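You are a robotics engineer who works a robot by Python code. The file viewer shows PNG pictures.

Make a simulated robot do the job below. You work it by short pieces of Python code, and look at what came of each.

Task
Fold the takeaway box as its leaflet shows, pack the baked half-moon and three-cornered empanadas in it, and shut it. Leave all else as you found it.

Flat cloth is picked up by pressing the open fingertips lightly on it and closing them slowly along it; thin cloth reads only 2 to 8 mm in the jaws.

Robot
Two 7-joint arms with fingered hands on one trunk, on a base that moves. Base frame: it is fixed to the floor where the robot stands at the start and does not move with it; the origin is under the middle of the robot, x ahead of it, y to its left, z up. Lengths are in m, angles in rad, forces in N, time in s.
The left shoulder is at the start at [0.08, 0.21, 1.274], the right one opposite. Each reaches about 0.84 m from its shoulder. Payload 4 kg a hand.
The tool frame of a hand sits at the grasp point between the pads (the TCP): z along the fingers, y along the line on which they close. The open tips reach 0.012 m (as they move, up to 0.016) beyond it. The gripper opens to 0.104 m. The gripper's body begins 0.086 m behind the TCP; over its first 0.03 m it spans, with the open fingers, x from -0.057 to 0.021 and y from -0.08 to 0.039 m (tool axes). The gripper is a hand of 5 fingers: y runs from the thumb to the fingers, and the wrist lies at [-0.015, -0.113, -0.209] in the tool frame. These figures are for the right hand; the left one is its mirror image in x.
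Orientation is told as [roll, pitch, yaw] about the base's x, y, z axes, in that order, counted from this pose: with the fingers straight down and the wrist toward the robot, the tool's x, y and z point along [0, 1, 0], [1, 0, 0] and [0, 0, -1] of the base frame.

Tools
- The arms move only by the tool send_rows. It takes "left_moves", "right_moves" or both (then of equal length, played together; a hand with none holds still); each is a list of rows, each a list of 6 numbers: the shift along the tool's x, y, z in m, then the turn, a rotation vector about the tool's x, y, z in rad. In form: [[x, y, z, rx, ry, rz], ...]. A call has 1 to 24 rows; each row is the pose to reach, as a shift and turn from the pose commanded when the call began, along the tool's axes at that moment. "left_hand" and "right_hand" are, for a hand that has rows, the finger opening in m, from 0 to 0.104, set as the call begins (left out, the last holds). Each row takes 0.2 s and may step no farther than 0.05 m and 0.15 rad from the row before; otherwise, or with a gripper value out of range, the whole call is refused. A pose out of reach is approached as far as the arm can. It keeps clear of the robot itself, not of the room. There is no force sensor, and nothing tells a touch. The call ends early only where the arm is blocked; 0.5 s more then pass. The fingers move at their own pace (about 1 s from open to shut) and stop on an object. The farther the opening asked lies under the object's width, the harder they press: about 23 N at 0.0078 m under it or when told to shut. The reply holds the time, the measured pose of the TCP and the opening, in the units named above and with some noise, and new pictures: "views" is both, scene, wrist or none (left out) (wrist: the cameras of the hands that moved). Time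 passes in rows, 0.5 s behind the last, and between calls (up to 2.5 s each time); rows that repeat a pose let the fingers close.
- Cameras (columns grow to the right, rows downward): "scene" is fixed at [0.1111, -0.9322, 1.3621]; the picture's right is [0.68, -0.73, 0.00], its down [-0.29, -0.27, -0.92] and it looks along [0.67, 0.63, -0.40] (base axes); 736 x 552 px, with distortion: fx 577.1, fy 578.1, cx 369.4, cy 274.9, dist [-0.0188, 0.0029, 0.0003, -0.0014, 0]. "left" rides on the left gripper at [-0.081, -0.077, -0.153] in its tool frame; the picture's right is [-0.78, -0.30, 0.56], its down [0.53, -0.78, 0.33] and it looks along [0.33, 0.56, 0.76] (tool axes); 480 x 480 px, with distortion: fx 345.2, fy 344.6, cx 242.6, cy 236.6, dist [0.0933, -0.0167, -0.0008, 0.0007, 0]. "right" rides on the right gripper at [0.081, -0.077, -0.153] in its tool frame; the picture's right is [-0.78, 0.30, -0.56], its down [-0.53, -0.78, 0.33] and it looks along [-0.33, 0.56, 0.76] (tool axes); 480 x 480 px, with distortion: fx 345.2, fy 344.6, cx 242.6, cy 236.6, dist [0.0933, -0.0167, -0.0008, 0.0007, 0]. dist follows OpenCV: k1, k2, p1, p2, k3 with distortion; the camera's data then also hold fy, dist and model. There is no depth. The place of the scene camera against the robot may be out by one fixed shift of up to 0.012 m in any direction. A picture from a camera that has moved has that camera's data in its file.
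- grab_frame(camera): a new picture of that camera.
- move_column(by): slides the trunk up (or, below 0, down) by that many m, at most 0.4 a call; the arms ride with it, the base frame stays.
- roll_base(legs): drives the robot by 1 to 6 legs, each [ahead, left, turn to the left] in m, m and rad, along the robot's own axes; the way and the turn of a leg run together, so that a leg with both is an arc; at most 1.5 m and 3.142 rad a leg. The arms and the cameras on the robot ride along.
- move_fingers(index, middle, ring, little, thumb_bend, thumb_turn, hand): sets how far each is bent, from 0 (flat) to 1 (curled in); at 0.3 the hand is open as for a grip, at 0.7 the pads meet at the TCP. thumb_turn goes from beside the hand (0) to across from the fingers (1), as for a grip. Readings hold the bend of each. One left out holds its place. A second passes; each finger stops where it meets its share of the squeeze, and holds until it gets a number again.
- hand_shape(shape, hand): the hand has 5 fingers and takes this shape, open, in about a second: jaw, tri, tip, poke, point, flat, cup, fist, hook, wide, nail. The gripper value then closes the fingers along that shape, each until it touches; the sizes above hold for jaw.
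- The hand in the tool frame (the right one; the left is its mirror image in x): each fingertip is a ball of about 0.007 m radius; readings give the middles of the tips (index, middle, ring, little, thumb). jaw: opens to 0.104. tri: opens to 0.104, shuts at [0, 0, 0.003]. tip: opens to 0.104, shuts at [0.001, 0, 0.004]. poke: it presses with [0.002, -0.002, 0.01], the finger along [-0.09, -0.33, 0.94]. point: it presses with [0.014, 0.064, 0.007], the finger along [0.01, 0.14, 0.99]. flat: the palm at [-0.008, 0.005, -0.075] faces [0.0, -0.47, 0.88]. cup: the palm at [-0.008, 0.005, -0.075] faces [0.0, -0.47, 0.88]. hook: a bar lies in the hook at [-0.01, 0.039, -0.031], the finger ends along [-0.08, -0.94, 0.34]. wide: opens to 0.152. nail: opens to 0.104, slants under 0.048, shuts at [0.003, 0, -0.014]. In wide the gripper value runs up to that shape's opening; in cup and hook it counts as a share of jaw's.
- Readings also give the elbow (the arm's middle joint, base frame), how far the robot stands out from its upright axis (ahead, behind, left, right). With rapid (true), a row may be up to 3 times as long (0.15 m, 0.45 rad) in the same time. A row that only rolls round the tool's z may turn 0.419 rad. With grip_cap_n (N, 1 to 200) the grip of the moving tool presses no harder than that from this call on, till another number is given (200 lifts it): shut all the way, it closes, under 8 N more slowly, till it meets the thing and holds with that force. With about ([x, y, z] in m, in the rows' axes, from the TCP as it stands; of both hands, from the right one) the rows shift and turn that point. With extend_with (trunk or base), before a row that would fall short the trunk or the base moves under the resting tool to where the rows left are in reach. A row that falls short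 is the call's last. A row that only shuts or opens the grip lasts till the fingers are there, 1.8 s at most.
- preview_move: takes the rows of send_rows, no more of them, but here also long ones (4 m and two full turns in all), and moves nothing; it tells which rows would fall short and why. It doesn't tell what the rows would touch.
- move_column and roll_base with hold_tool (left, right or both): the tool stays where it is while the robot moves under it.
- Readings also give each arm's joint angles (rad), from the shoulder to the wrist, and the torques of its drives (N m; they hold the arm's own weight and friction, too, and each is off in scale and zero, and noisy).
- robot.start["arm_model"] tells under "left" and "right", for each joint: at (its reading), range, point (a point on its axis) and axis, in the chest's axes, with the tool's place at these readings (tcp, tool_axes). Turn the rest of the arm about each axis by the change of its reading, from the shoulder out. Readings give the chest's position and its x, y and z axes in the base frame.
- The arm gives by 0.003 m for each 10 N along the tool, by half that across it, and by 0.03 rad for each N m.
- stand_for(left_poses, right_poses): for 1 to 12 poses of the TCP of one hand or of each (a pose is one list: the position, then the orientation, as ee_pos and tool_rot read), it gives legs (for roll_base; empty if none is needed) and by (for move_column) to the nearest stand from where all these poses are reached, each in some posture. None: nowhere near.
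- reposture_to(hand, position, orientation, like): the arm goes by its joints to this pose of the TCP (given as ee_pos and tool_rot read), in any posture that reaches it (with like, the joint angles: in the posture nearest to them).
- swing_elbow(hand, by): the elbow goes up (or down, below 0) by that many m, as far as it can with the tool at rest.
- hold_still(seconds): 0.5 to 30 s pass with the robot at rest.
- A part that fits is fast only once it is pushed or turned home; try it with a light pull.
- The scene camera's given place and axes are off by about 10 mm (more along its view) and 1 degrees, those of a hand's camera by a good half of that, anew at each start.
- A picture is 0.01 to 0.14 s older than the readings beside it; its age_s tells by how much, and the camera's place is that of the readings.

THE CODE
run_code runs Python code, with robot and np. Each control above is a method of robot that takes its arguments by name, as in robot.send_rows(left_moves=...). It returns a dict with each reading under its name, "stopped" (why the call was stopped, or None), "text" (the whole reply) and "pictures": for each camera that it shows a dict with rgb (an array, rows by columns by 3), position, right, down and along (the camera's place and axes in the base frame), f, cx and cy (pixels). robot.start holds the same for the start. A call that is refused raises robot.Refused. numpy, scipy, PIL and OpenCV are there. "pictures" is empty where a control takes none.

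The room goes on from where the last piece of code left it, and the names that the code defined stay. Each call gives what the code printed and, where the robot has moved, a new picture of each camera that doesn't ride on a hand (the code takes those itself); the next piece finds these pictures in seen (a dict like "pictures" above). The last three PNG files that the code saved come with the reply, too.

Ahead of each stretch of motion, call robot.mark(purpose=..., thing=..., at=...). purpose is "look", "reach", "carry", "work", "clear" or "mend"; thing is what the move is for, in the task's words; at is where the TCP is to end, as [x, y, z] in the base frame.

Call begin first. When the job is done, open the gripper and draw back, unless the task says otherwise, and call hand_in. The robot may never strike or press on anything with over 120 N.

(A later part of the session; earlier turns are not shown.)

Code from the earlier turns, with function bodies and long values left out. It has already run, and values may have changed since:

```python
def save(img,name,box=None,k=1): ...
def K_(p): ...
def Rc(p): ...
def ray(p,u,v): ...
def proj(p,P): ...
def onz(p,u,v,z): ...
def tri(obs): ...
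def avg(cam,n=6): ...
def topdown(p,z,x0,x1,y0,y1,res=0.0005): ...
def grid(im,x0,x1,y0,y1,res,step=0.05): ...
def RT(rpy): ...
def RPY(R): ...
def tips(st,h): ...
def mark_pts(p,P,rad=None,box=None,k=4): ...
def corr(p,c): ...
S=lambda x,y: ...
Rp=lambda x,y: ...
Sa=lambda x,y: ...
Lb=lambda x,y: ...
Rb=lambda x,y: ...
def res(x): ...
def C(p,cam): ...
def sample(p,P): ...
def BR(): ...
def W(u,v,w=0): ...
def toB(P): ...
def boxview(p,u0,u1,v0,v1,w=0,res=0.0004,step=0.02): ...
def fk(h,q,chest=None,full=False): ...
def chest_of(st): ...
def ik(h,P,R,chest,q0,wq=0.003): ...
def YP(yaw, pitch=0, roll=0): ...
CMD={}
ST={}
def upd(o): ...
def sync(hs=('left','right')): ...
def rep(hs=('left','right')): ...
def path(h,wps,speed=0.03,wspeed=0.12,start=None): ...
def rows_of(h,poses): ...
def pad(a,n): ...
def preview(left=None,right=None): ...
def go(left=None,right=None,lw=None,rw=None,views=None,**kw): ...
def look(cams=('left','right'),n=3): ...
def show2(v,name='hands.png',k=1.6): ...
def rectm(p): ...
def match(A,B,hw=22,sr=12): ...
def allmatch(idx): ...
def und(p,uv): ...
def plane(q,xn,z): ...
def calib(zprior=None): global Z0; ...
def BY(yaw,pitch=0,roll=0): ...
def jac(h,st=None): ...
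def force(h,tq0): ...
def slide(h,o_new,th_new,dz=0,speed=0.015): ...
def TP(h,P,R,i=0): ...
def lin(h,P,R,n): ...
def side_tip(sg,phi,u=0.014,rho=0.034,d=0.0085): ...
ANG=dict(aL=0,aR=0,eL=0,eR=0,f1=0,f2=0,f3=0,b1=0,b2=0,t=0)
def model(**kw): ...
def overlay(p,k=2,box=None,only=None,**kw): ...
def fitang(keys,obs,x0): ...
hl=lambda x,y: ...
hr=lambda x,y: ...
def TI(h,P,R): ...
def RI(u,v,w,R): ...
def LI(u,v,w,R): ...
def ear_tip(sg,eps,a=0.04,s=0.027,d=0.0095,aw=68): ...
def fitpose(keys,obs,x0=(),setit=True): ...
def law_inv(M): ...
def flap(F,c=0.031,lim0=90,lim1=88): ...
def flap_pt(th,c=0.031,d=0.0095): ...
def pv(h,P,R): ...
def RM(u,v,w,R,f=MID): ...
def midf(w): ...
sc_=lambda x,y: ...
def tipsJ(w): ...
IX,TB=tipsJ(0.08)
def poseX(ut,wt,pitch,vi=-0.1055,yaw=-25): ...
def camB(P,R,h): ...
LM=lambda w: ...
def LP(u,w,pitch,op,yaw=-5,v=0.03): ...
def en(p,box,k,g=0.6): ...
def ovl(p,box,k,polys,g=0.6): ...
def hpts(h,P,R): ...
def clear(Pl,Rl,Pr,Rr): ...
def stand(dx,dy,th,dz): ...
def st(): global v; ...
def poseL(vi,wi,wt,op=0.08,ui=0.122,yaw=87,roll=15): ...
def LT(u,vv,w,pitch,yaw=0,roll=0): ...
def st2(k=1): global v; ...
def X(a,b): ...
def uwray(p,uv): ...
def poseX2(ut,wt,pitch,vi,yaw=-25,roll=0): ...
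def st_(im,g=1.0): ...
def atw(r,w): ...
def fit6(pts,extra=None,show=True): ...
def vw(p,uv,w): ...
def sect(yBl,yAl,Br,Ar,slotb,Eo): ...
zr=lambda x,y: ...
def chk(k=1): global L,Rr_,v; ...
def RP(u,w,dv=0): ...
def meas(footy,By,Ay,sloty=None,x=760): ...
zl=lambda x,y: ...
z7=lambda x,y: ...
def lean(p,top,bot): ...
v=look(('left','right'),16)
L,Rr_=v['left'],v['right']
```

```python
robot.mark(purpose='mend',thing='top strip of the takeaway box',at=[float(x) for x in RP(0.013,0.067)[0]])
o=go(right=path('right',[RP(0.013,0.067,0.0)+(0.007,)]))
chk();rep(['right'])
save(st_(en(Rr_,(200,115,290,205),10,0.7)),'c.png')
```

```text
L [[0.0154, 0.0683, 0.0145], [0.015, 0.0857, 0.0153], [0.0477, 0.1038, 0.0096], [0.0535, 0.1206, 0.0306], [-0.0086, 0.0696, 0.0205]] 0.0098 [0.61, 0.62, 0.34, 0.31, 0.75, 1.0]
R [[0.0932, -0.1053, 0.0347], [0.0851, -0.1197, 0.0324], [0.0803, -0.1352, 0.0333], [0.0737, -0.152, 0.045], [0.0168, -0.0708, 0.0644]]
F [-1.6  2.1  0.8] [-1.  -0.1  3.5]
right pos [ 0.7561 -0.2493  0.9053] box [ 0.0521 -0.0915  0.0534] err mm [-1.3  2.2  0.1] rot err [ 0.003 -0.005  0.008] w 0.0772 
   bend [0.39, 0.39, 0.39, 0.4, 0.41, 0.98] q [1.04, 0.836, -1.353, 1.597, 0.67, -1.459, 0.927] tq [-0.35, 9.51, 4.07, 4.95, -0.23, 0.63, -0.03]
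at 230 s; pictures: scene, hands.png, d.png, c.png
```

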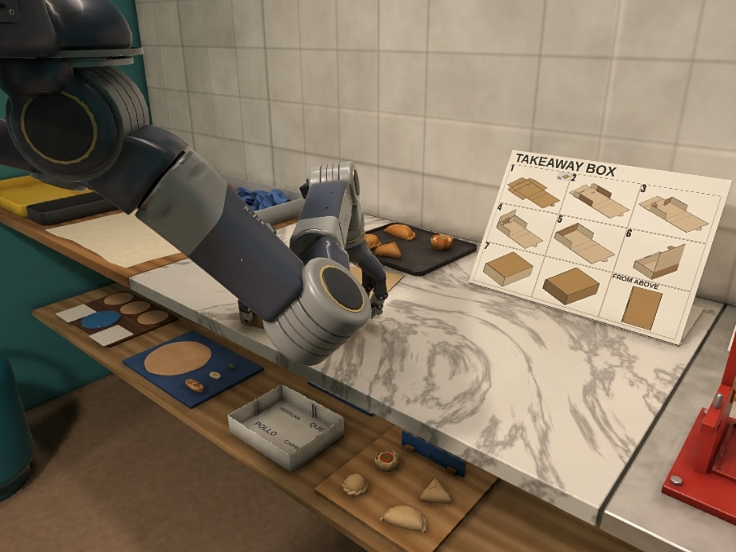

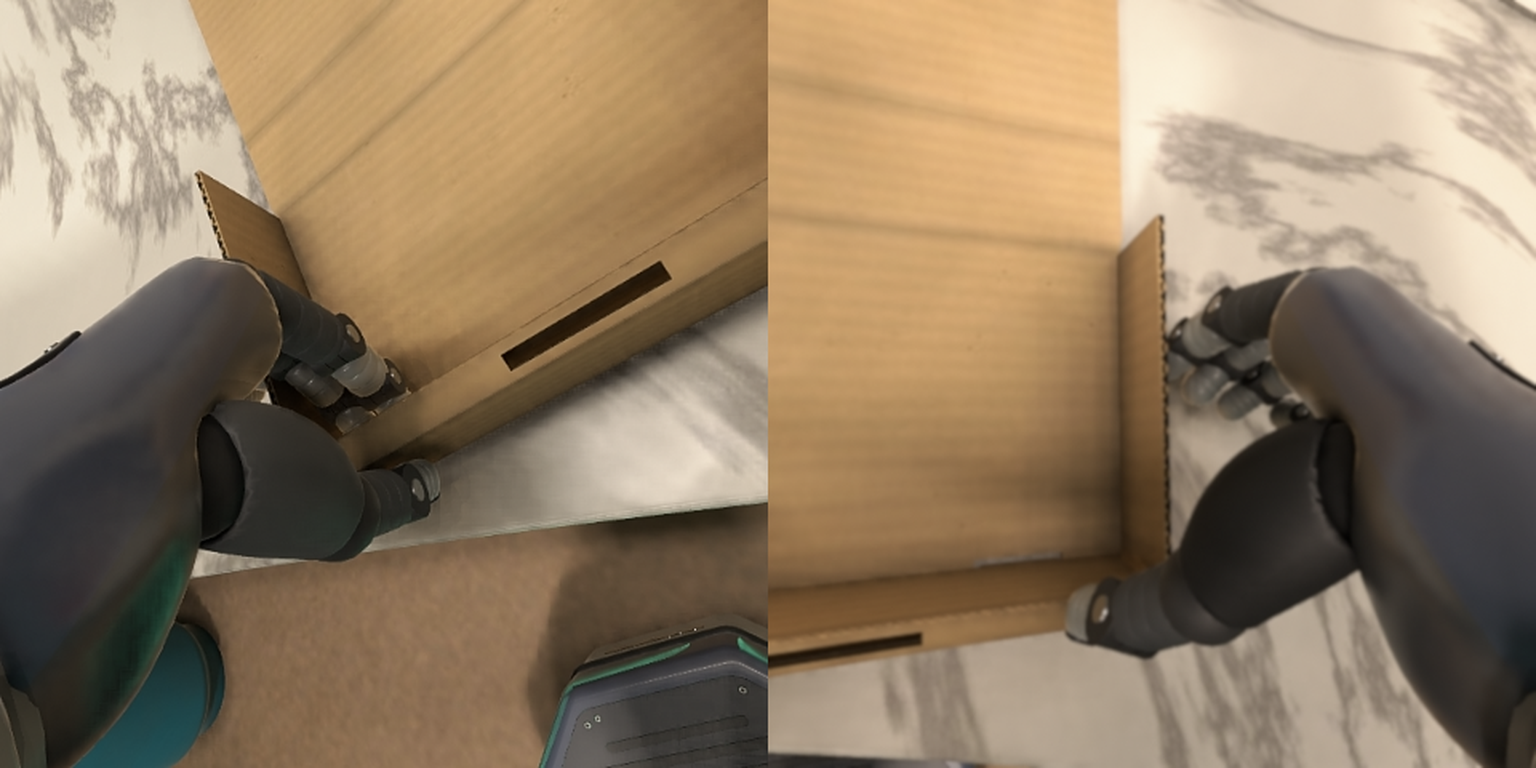

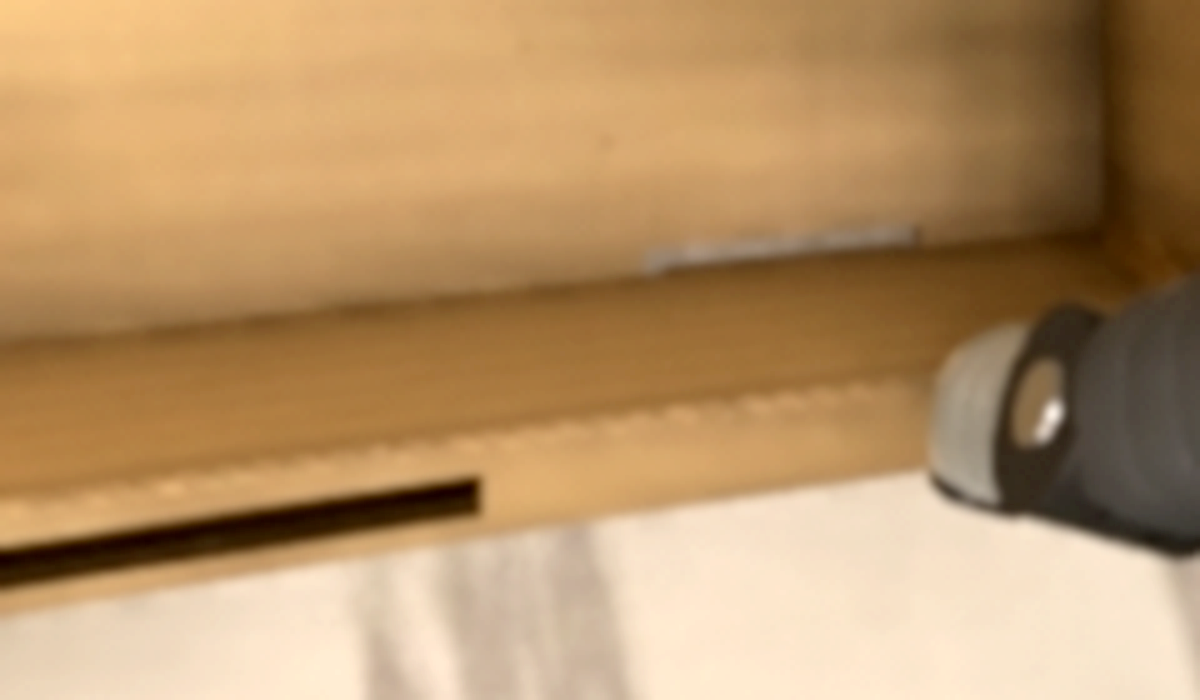

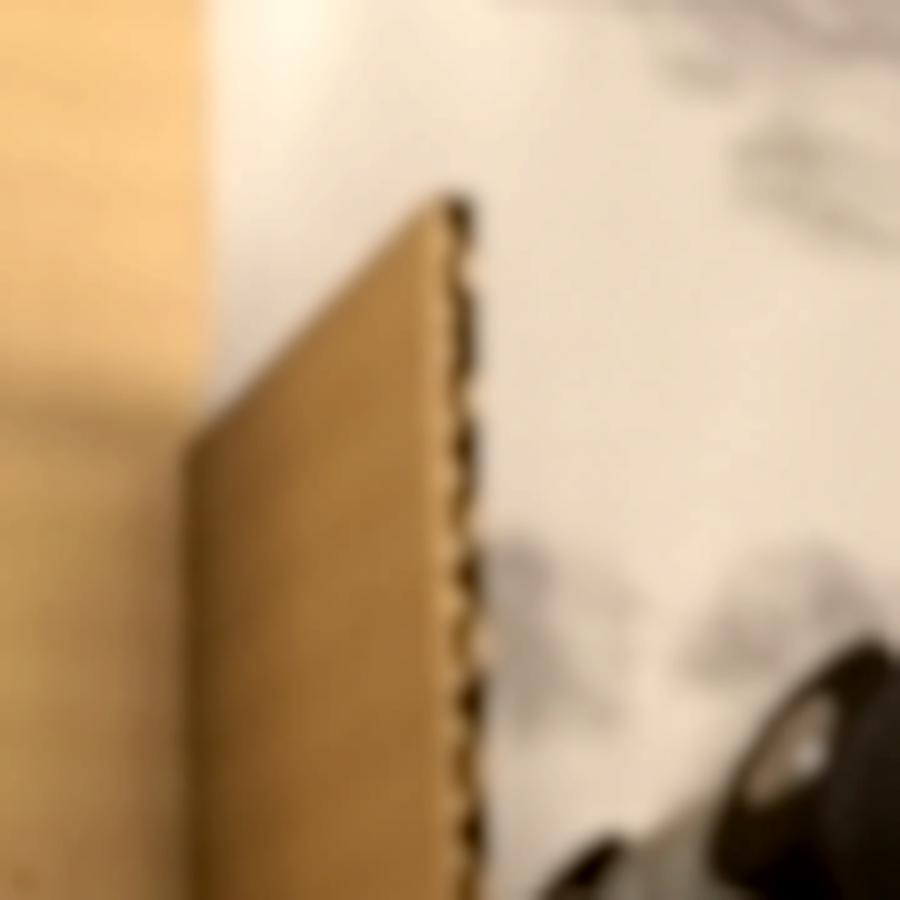

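```python
v=look(('left','right'),10);L,Rr_=v['left'],v['right']
fitpose(['aL','aR'],[(L,'wallL',2,hl(198,172)),(L,'base',3,hl(280,219)),(Rr_,'base',2,hr(1118,256)),(Rr_,'wallR',2,hr(1160,215))],[ANG['aL'],ANG['aR']])
lean(Rr_,(200+43.5-.5,115+19.5-.5),(200+18.7-.5,115+45.5-.5))
meas(262,400,490,243)
print('L',toB(tips(ST,'left')).round(4).tolist());print('R',toB(tips(ST,'right')).round(4).tolist())
print('cmd thumb',toB(CMD['right'][0]+CMD['right'][1]@TB))
```

```text
o [ 0.6834 -0.1782  0.8519] th 18.27 {'aL': np.float64(89.1), 'aR': np.float64(87.2)} [-0.3 -0.3 -0.4  0.6  0.7 -0.9 -0.1  0.7]
foot [ 0.1417 -0.0949  0.002 ] top(u fixed) [ 0.1417 -0.0971  0.0507] lean in deg -2.6 | top(w fixed) [ 0.1418 -0.0971  0.0505] -2.7
slot back [ 0.0126 -0.0484  0.002 ]
foot [array([ 0.0105, -0.0484,  0.003 ]), array([ 0.0113, -0.0481,  0.007 ])]
B [array([ 0.0064, -0.0447,  0.05  ]), array([ 0.0078, -0.0443,  0.055 ])]
A [-0.002  -0.0449  0.05  ]
L [[0.0156, 0.0707, 0.0145], [0.0158, 0.0881, 0.0153], [0.0492, 0.1051, 0.0096], [0.0555, 0.1216, 0.0306], [-0.0084, 0.0728, 0.0205]]
R [[0.0873, -0.1055, 0.0347], [0.0787, -0.1197, 0.0324], [0.0734, -0.135, 0.0333], [0.0662, -0.1516, 0.045], [0.0122, -0.0684, 0.0644]]
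cmd thumb [ 0.0083 -0.0707  0.067 ]
at 230 s; pictures: none, as the robot has not moved
```

```python
T0=toB(CMD['right'][0]+CMD['right'][1]@TB)
robot.mark(purpose='work',thing='top strip of the takeaway box',at=[float(x) for x in RP(0.012,0.041)[0]])
o=go(right=path('right',[RP(0.009,0.058,-0.001)+(0.005,),RP(0.012,0.041,-0.002)+(0.004,)]))
chk();rep(['right'])
save(st_(en(Rr_,(200,115,290,205),10,0.7)),'c.png')
```

```text
L [[0.0151, 0.0706, 0.0156], [0.0146, 0.0859, 0.0161], [0.0476, 0.1035, 0.0092], [0.0555, 0.1211, 0.0313], [-0.0072, 0.0735, 0.0208]] 0.0075 [0.62, 0.62, 0.36, 0.31, 0.76, 1.0]
R [[0.0907, -0.1062, 0.0169], [0.0821, -0.1204, 0.0145], [0.0768, -0.1357, 0.0152], [0.0699, -0.1525, 0.0268], [0.0053, -0.0654, 0.0551]]
F [-8.4  1.4 26. ] [ 1.8 -0.6  2.1]
right pos [ 0.76   -0.2492  0.8886] box [ 0.0504 -0.0914  0.0367] err mm [-1.6  3.   9.4] rot err [0.015 0.021 0.009] w 0.083 
   bend [0.39, 0.39, 0.39, 0.4, 0.37, 0.98] q [1.023, 0.822, -1.346, 1.518, 0.686, -1.417, 0.885] tq [-1.08, 5.31, -0.54, -1.69, -1.29, 0.55, -0.19]
at 232 s; pictures: scene, hands.png, d.png, c.png
```

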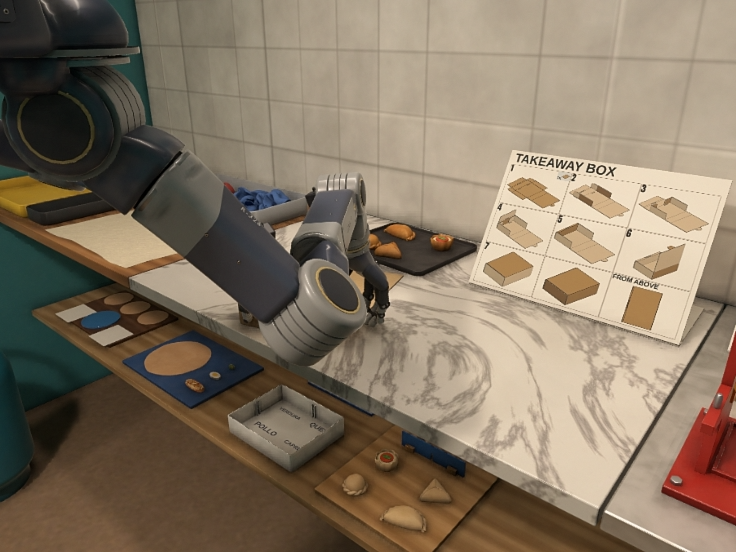

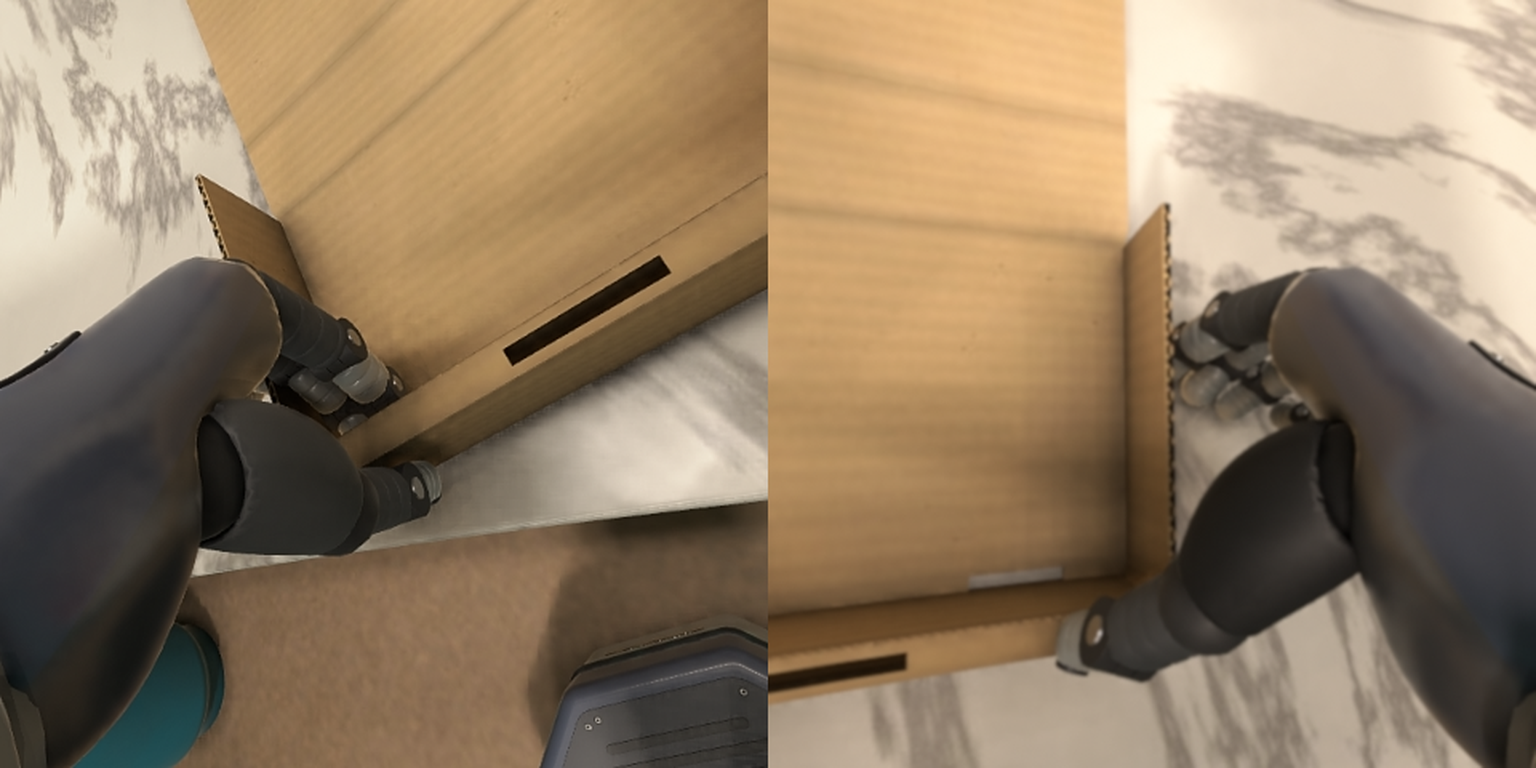

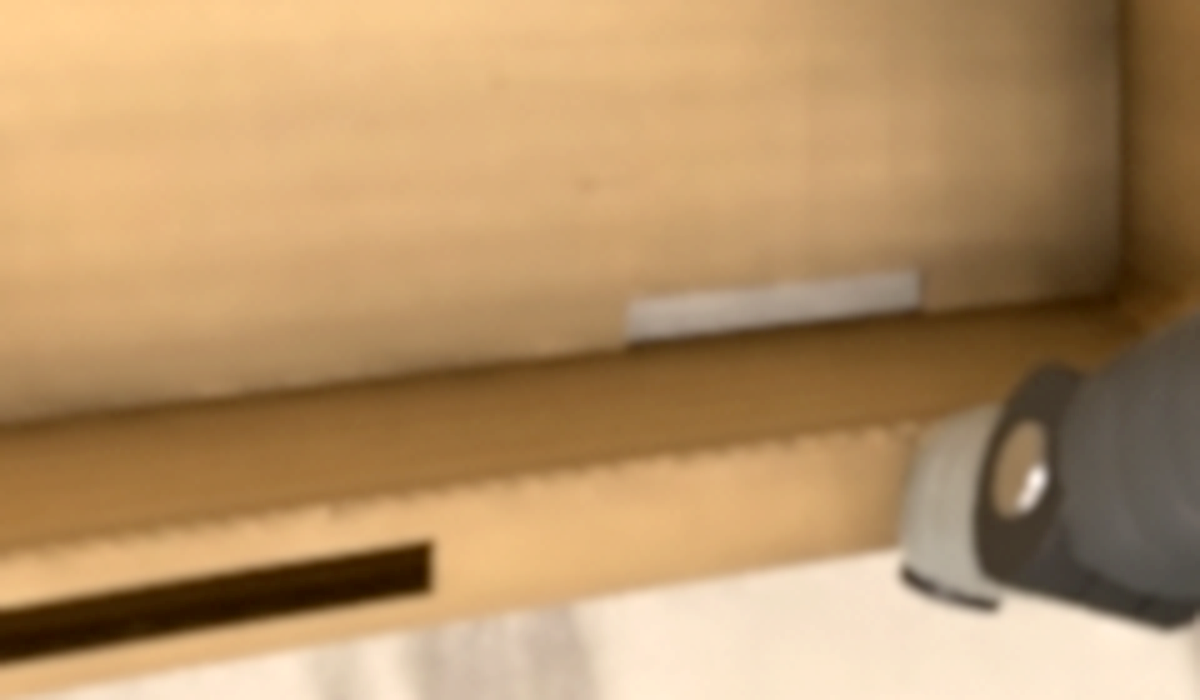

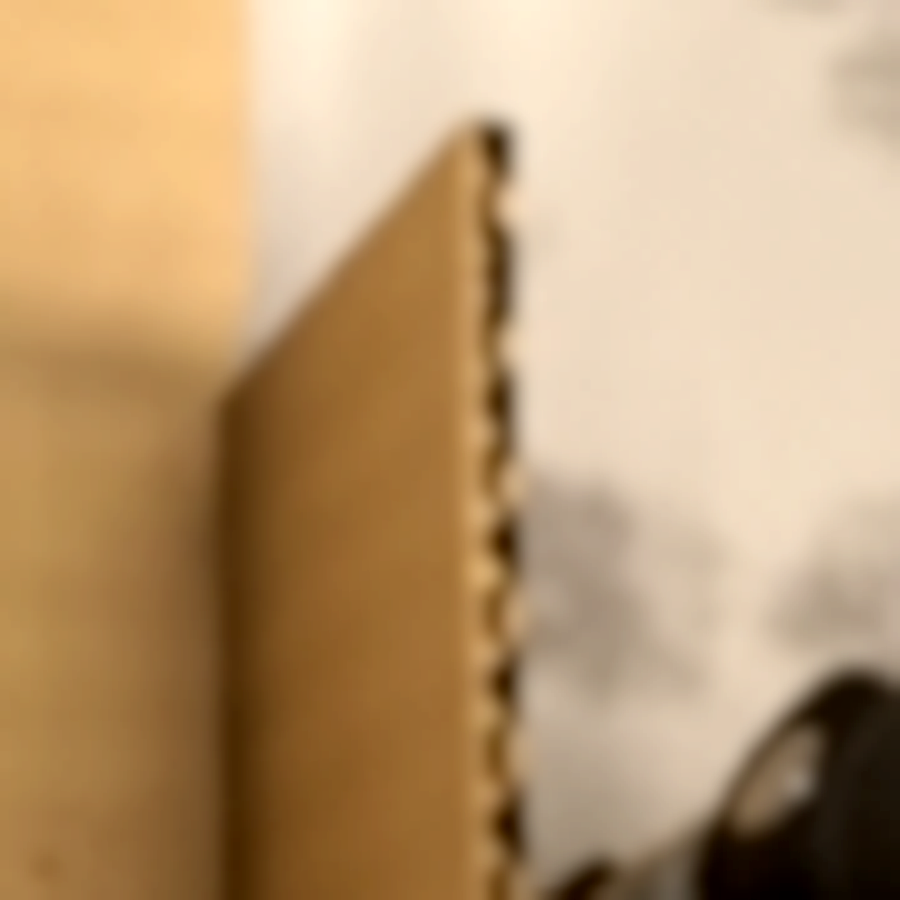

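```python
v=look(('left','right'),16);L,Rr_=v['left'],v['right']
save(st_(en(Rr_,(105,340,205,375),14,0.8)),'c.png')
save(st_(en(L,(280,130,480,300),6,0.7)),'d.png')
save(st_(en(Rr_,(0,340,200,460),7,0.7)),'e.png')
```

```text
at 232 s; pictures: c.png, d.png, e.png
```

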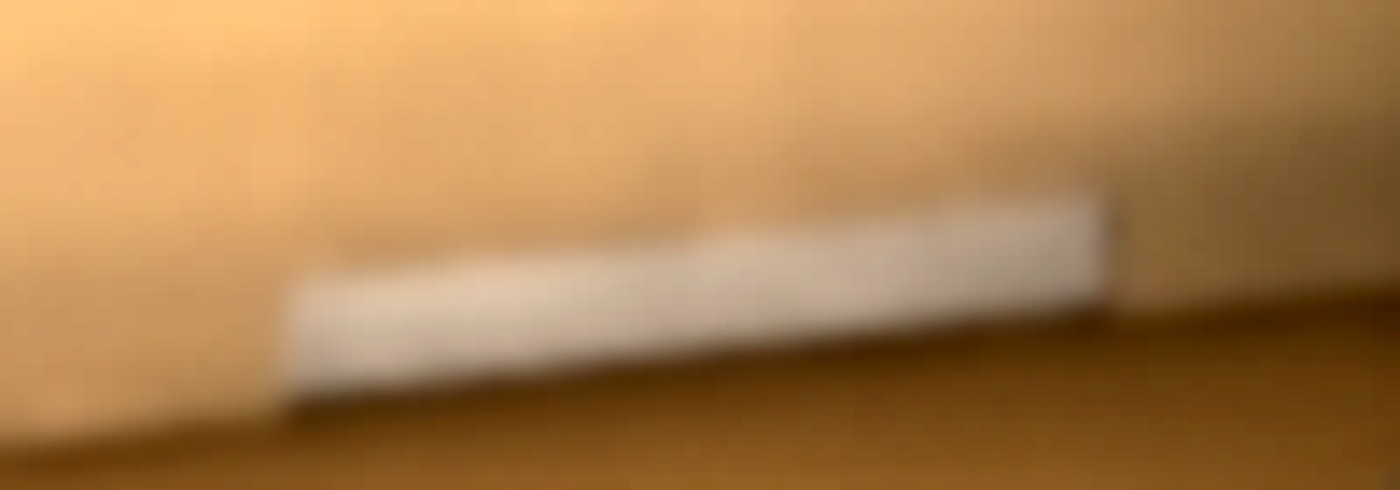

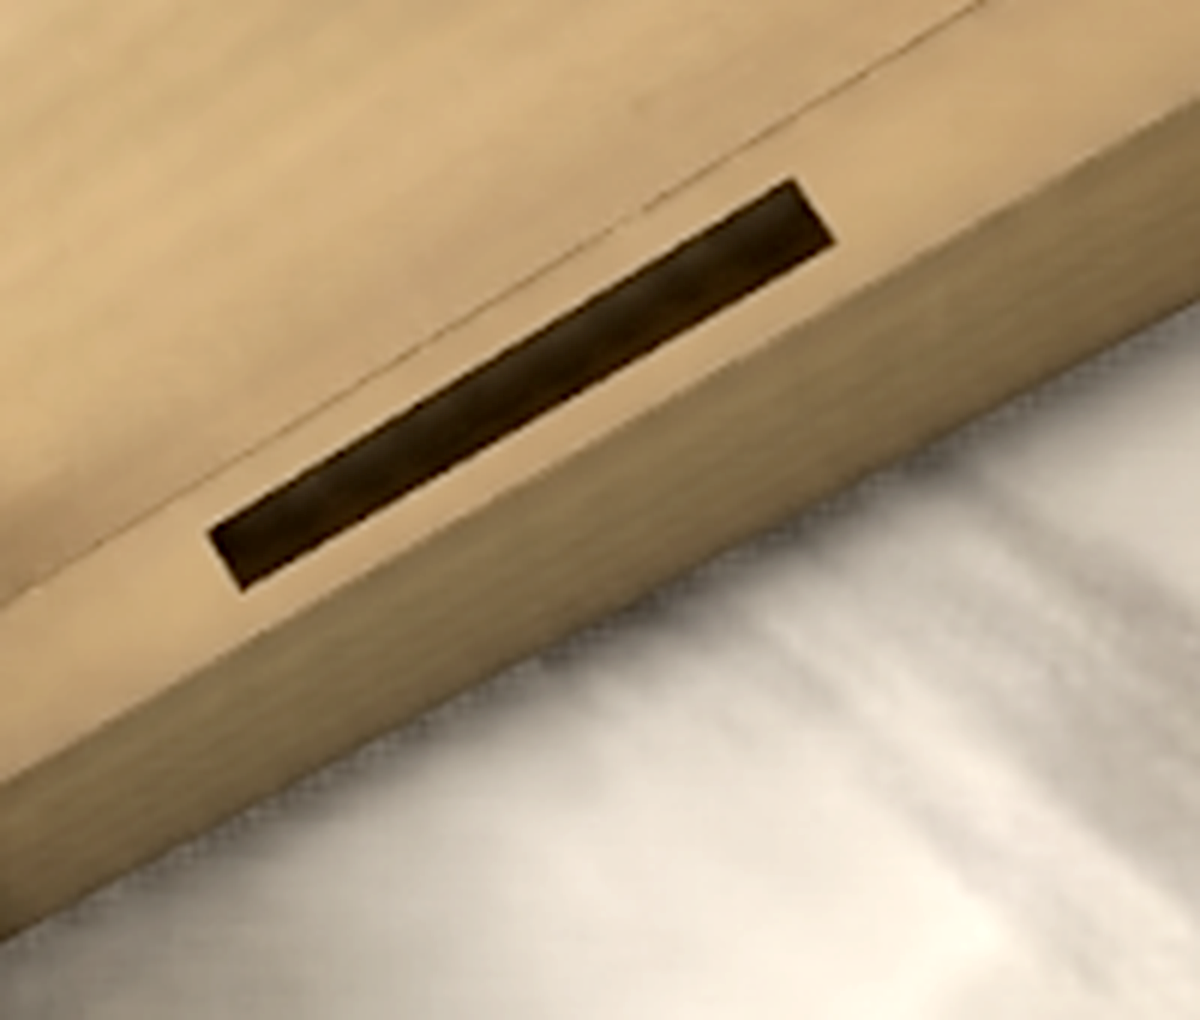

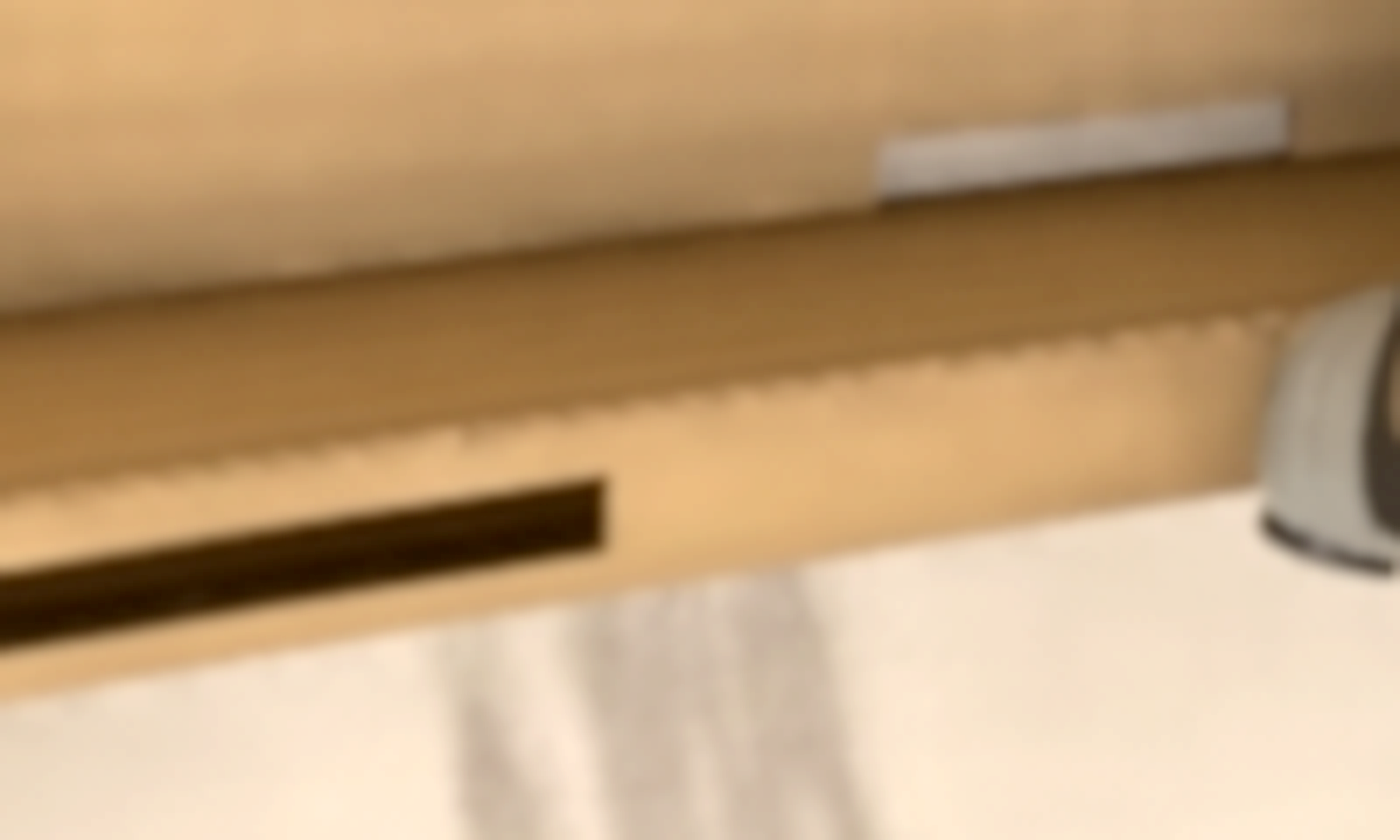

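```python
for nm,a,b in(('slot back corner',(793,178),(607,475)),('slot front corner',(836,241),(606,550)),('B',(765,130),(607,400)),('A',(860,290),(606,592))):
    print(nm,X(uwray(L,zl(*a)),uwray(Rr_,z7(*b))).round(4))
print('front foot',atw(uwray(L,zl(900,465)),0.0).round(4))
for nm,b in (('slot back',(1080,118)),('tab',(1080,180)),('wall edge',(800,218))): print(nm,atw(uwray(Rr_,z7(*b)),0.0).round(4),atw(uwray(Rr_,z7(*b)),0.004).round(4))
```

```text
slot back corner [0.0064 0.0507]
slot front corner [0.0017 0.0495]
B [0.0105 0.0501]
A [-0.0013  0.0478]
front foot [-0.0009  0.    ]
slot back [0.0126 0.    ] [0.0135 0.004 ]
tab [0.0076 0.    ] [0.0086 0.004 ]
wall edge [0.0071 0.    ] [0.0081 0.004 ]
at 232 s; pictures: none, as the robot has not moved
```

```python
robot.mark(purpose='work',thing='inner wall of the takeaway box',at=[float(x) for x in CMD['left'][0]])
o=upd(robot.move_fingers(index=0.595,middle=0.595,hand='left'))
chk()
v=look(('left','right'),16);L,Rr_=v['left'],v['right']
save(st_(en(Rr_,(105,340,205,375),14,0.8)),'c.png')
```

```text
L [[0.0189, 0.071, 0.0149], [0.0235, 0.0872, 0.0143], [0.0458, 0.1042, 0.0098], [0.055, 0.1212, 0.0313], [-0.0063, 0.0741, 0.0217]] 0.0107 [0.58, 0.54, 0.36, 0.31, 0.76, 1.0]
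R [[0.0887, -0.1048, 0.0197], [0.0802, -0.1189, 0.0174], [0.0749, -0.1343, 0.0181], [0.0681, -0.1511, 0.0296], [0.0078, -0.068, 0.0557]]
F [-12.9   2.8  29.9] [-2.7  0.3  3.3]
at 234 s; pictures: scene, hands.png, d.png, c.png
```

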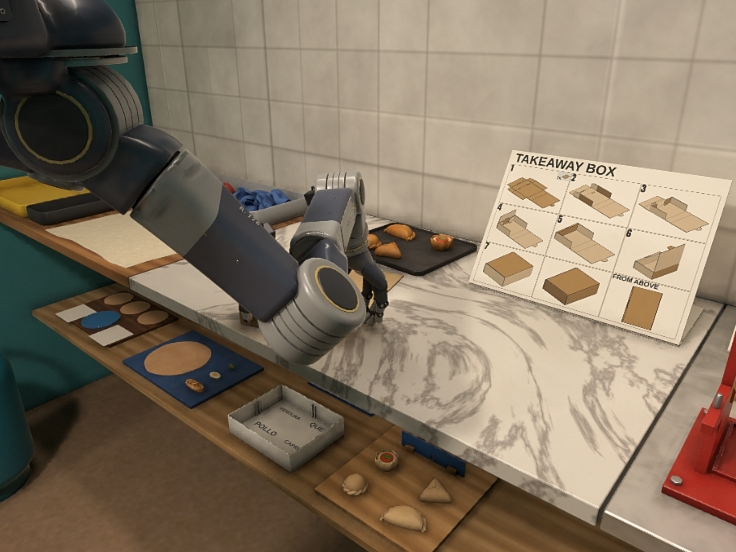

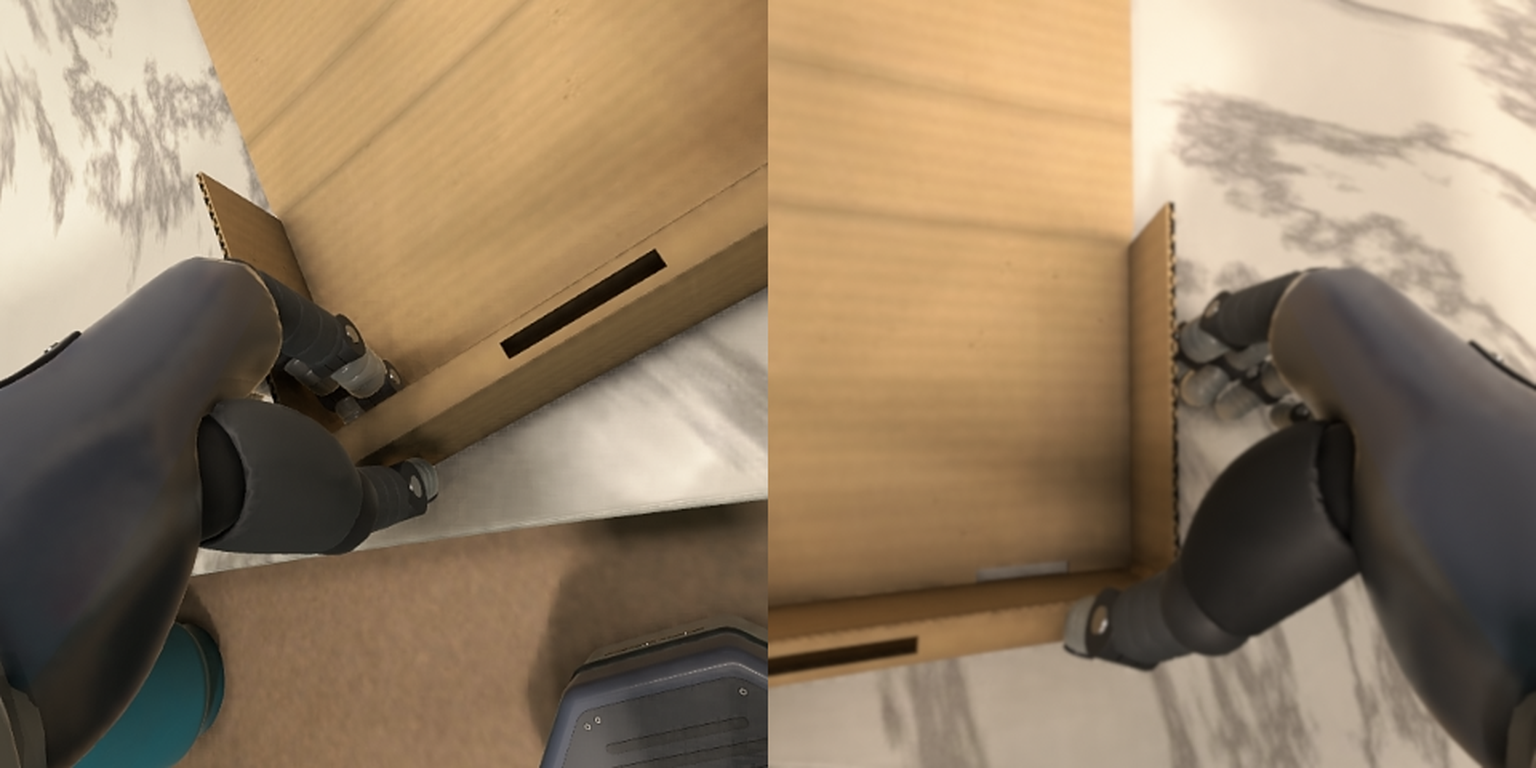

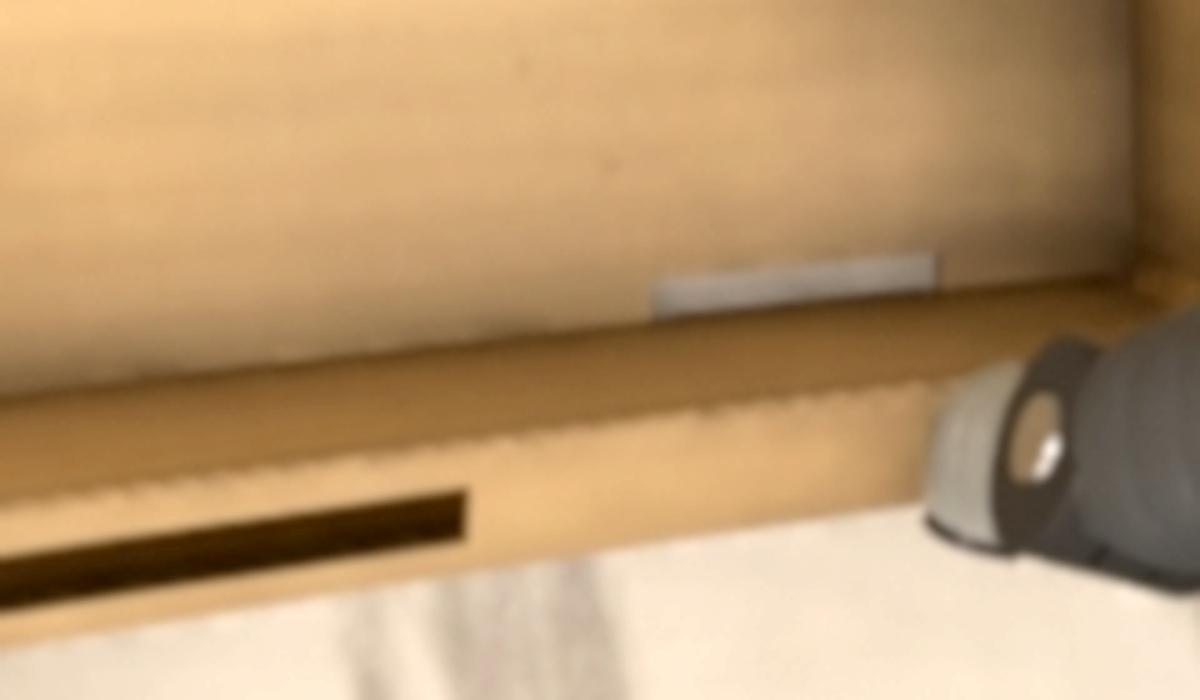

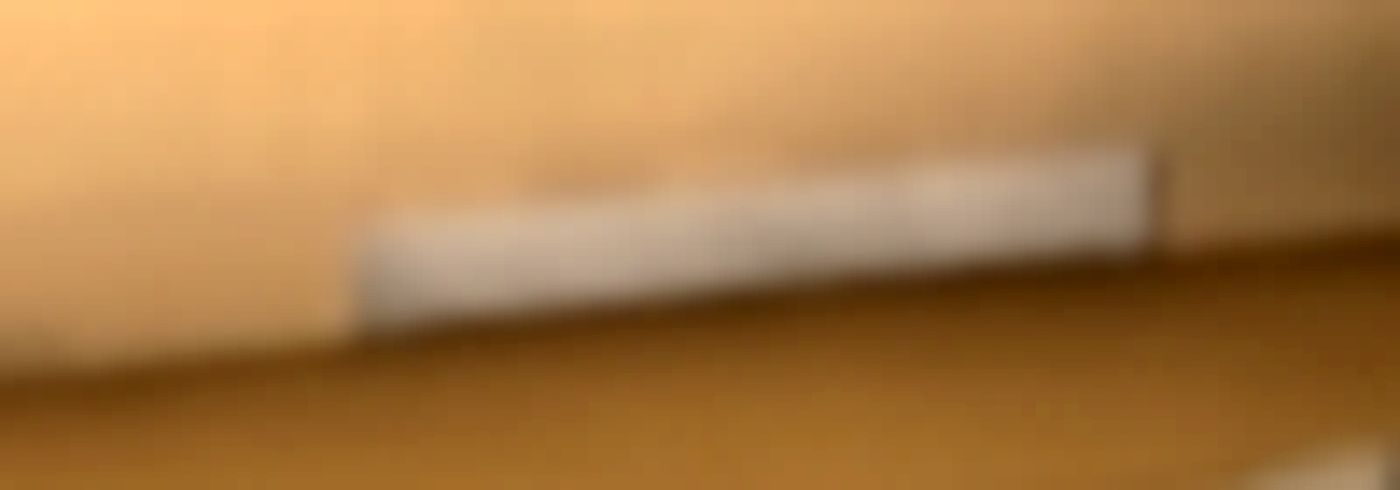

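```python
robot.mark(purpose='work',thing='top strip of the takeaway box',at=[float(x) for x in RP(0.005,0.043)[0]])
o=go(right=path('right',[RP(0.005,0.043,-0.002)+(0.0013,)]))
chk();rep(['right'])
v=look(('left','right'),16);L,Rr_=v['left'],v['right']
save(st_(en(Rr_,(105,335,205,370),14,0.8)),'c.png')
```

```text
L [[0.0194, 0.0709, 0.0149], [0.024, 0.0871, 0.0143], [0.0463, 0.1041, 0.0098], [0.0555, 0.1211, 0.0313], [-0.0058, 0.074, 0.0217]] 0.0108 [0.58, 0.54, 0.36, 0.31, 0.76, 1.0]
R [[0.0831, -0.1053, 0.021], [0.0745, -0.1194, 0.0186], [0.0692, -0.1347, 0.0192], [0.0622, -0.1515, 0.0307], [0.006, -0.0683, 0.0542]]
F [-9.3  4.4 27.7] [-2.7  0.3  3.4]
right pos [ 0.7524 -0.2507  0.8925] box [ 0.0428 -0.0905  0.0406] err mm [-2.6  3.7 11.3] rot err [0.018 0.016 0.009] w 0.0797 
   bend [0.39, 0.39, 0.39, 0.4, 0.4, 0.98] q [1.042, 0.813, -1.351, 1.553, 0.679, -1.435, 0.894] tq [0.16, 5.58, -0.4, -2.25, -2.18, 0.16, -0.35]
at 236 s; pictures: scene, hands.png, d.png, c.png
```

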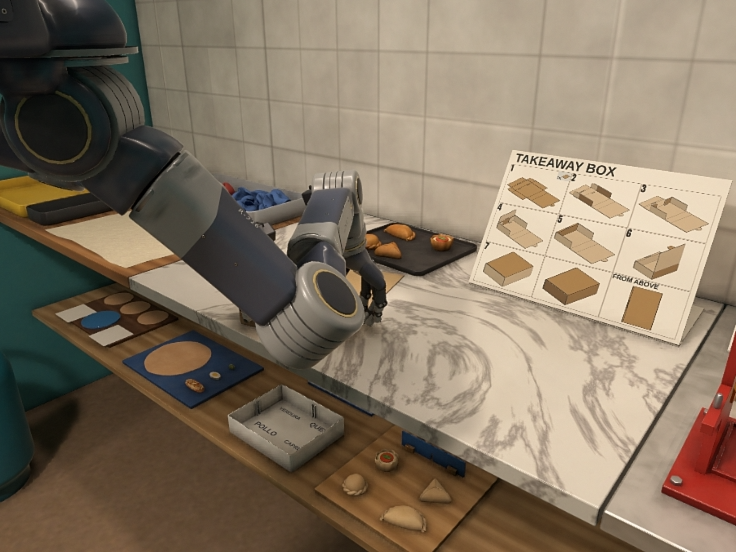

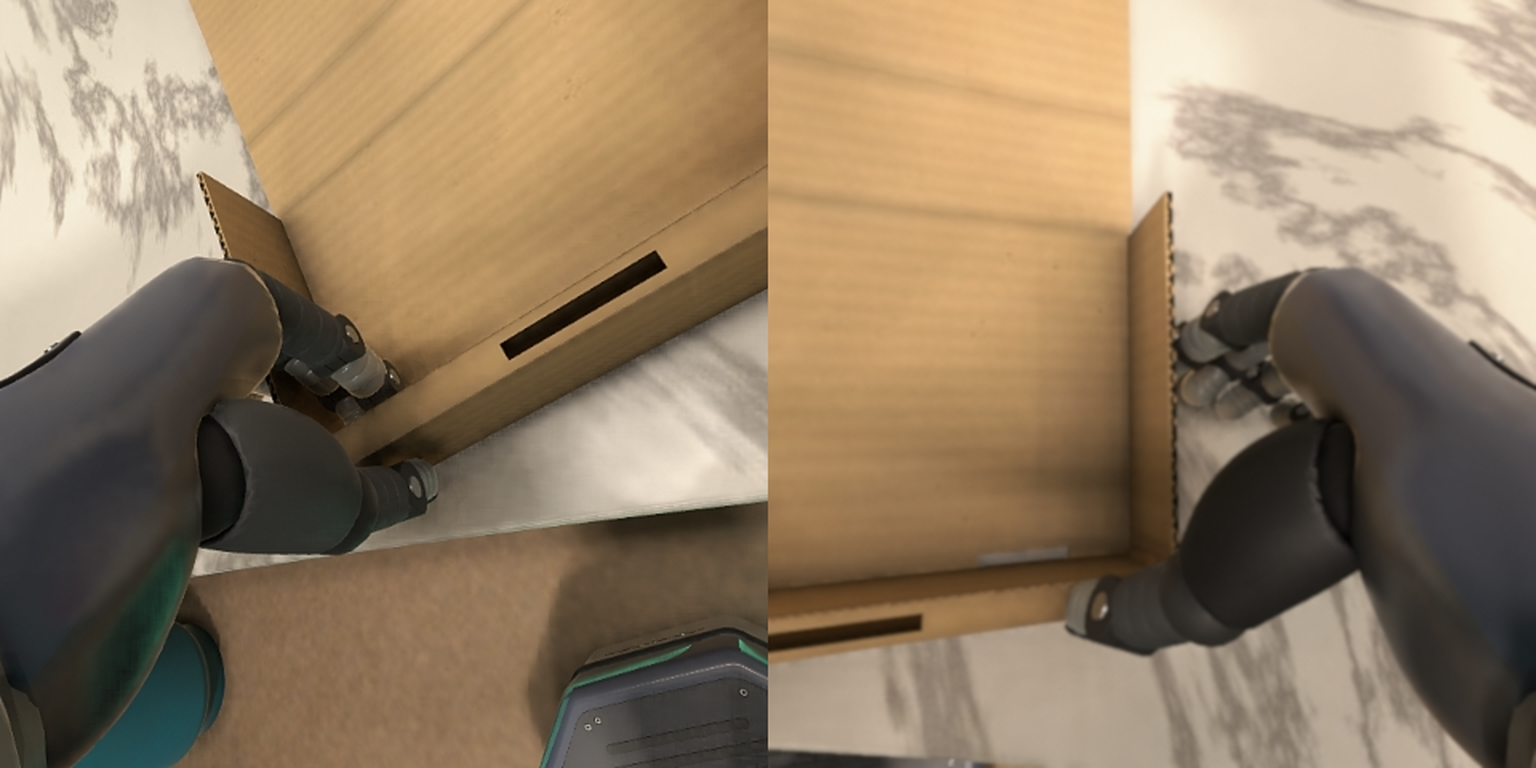

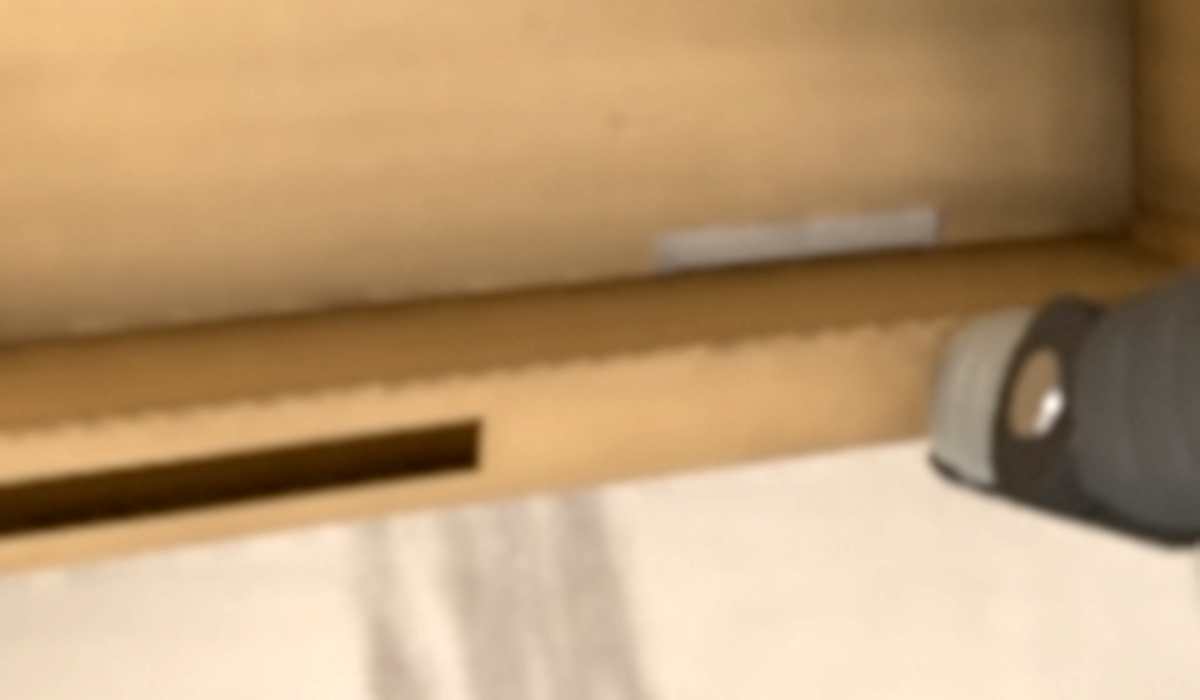

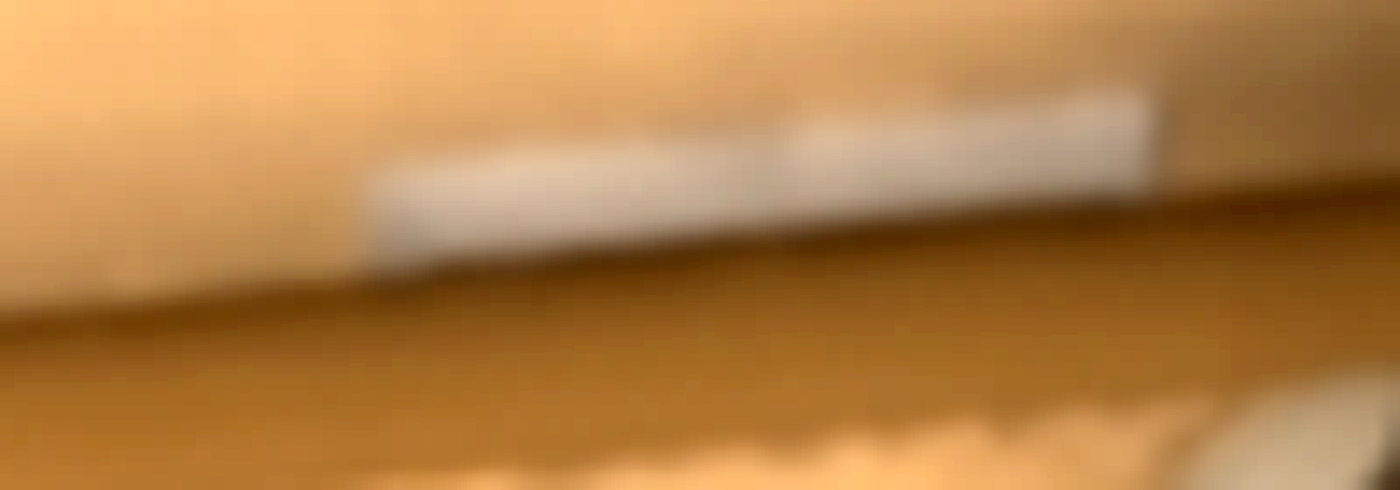

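```python
save(st_(en(L,(280,110,480,280),6,0.7)),'d.png')
save(st_(en(Rr_,(0,325,200,445),7,0.7)),'e.png')
```

```text
at 236 s; pictures: d.png, e.png
```

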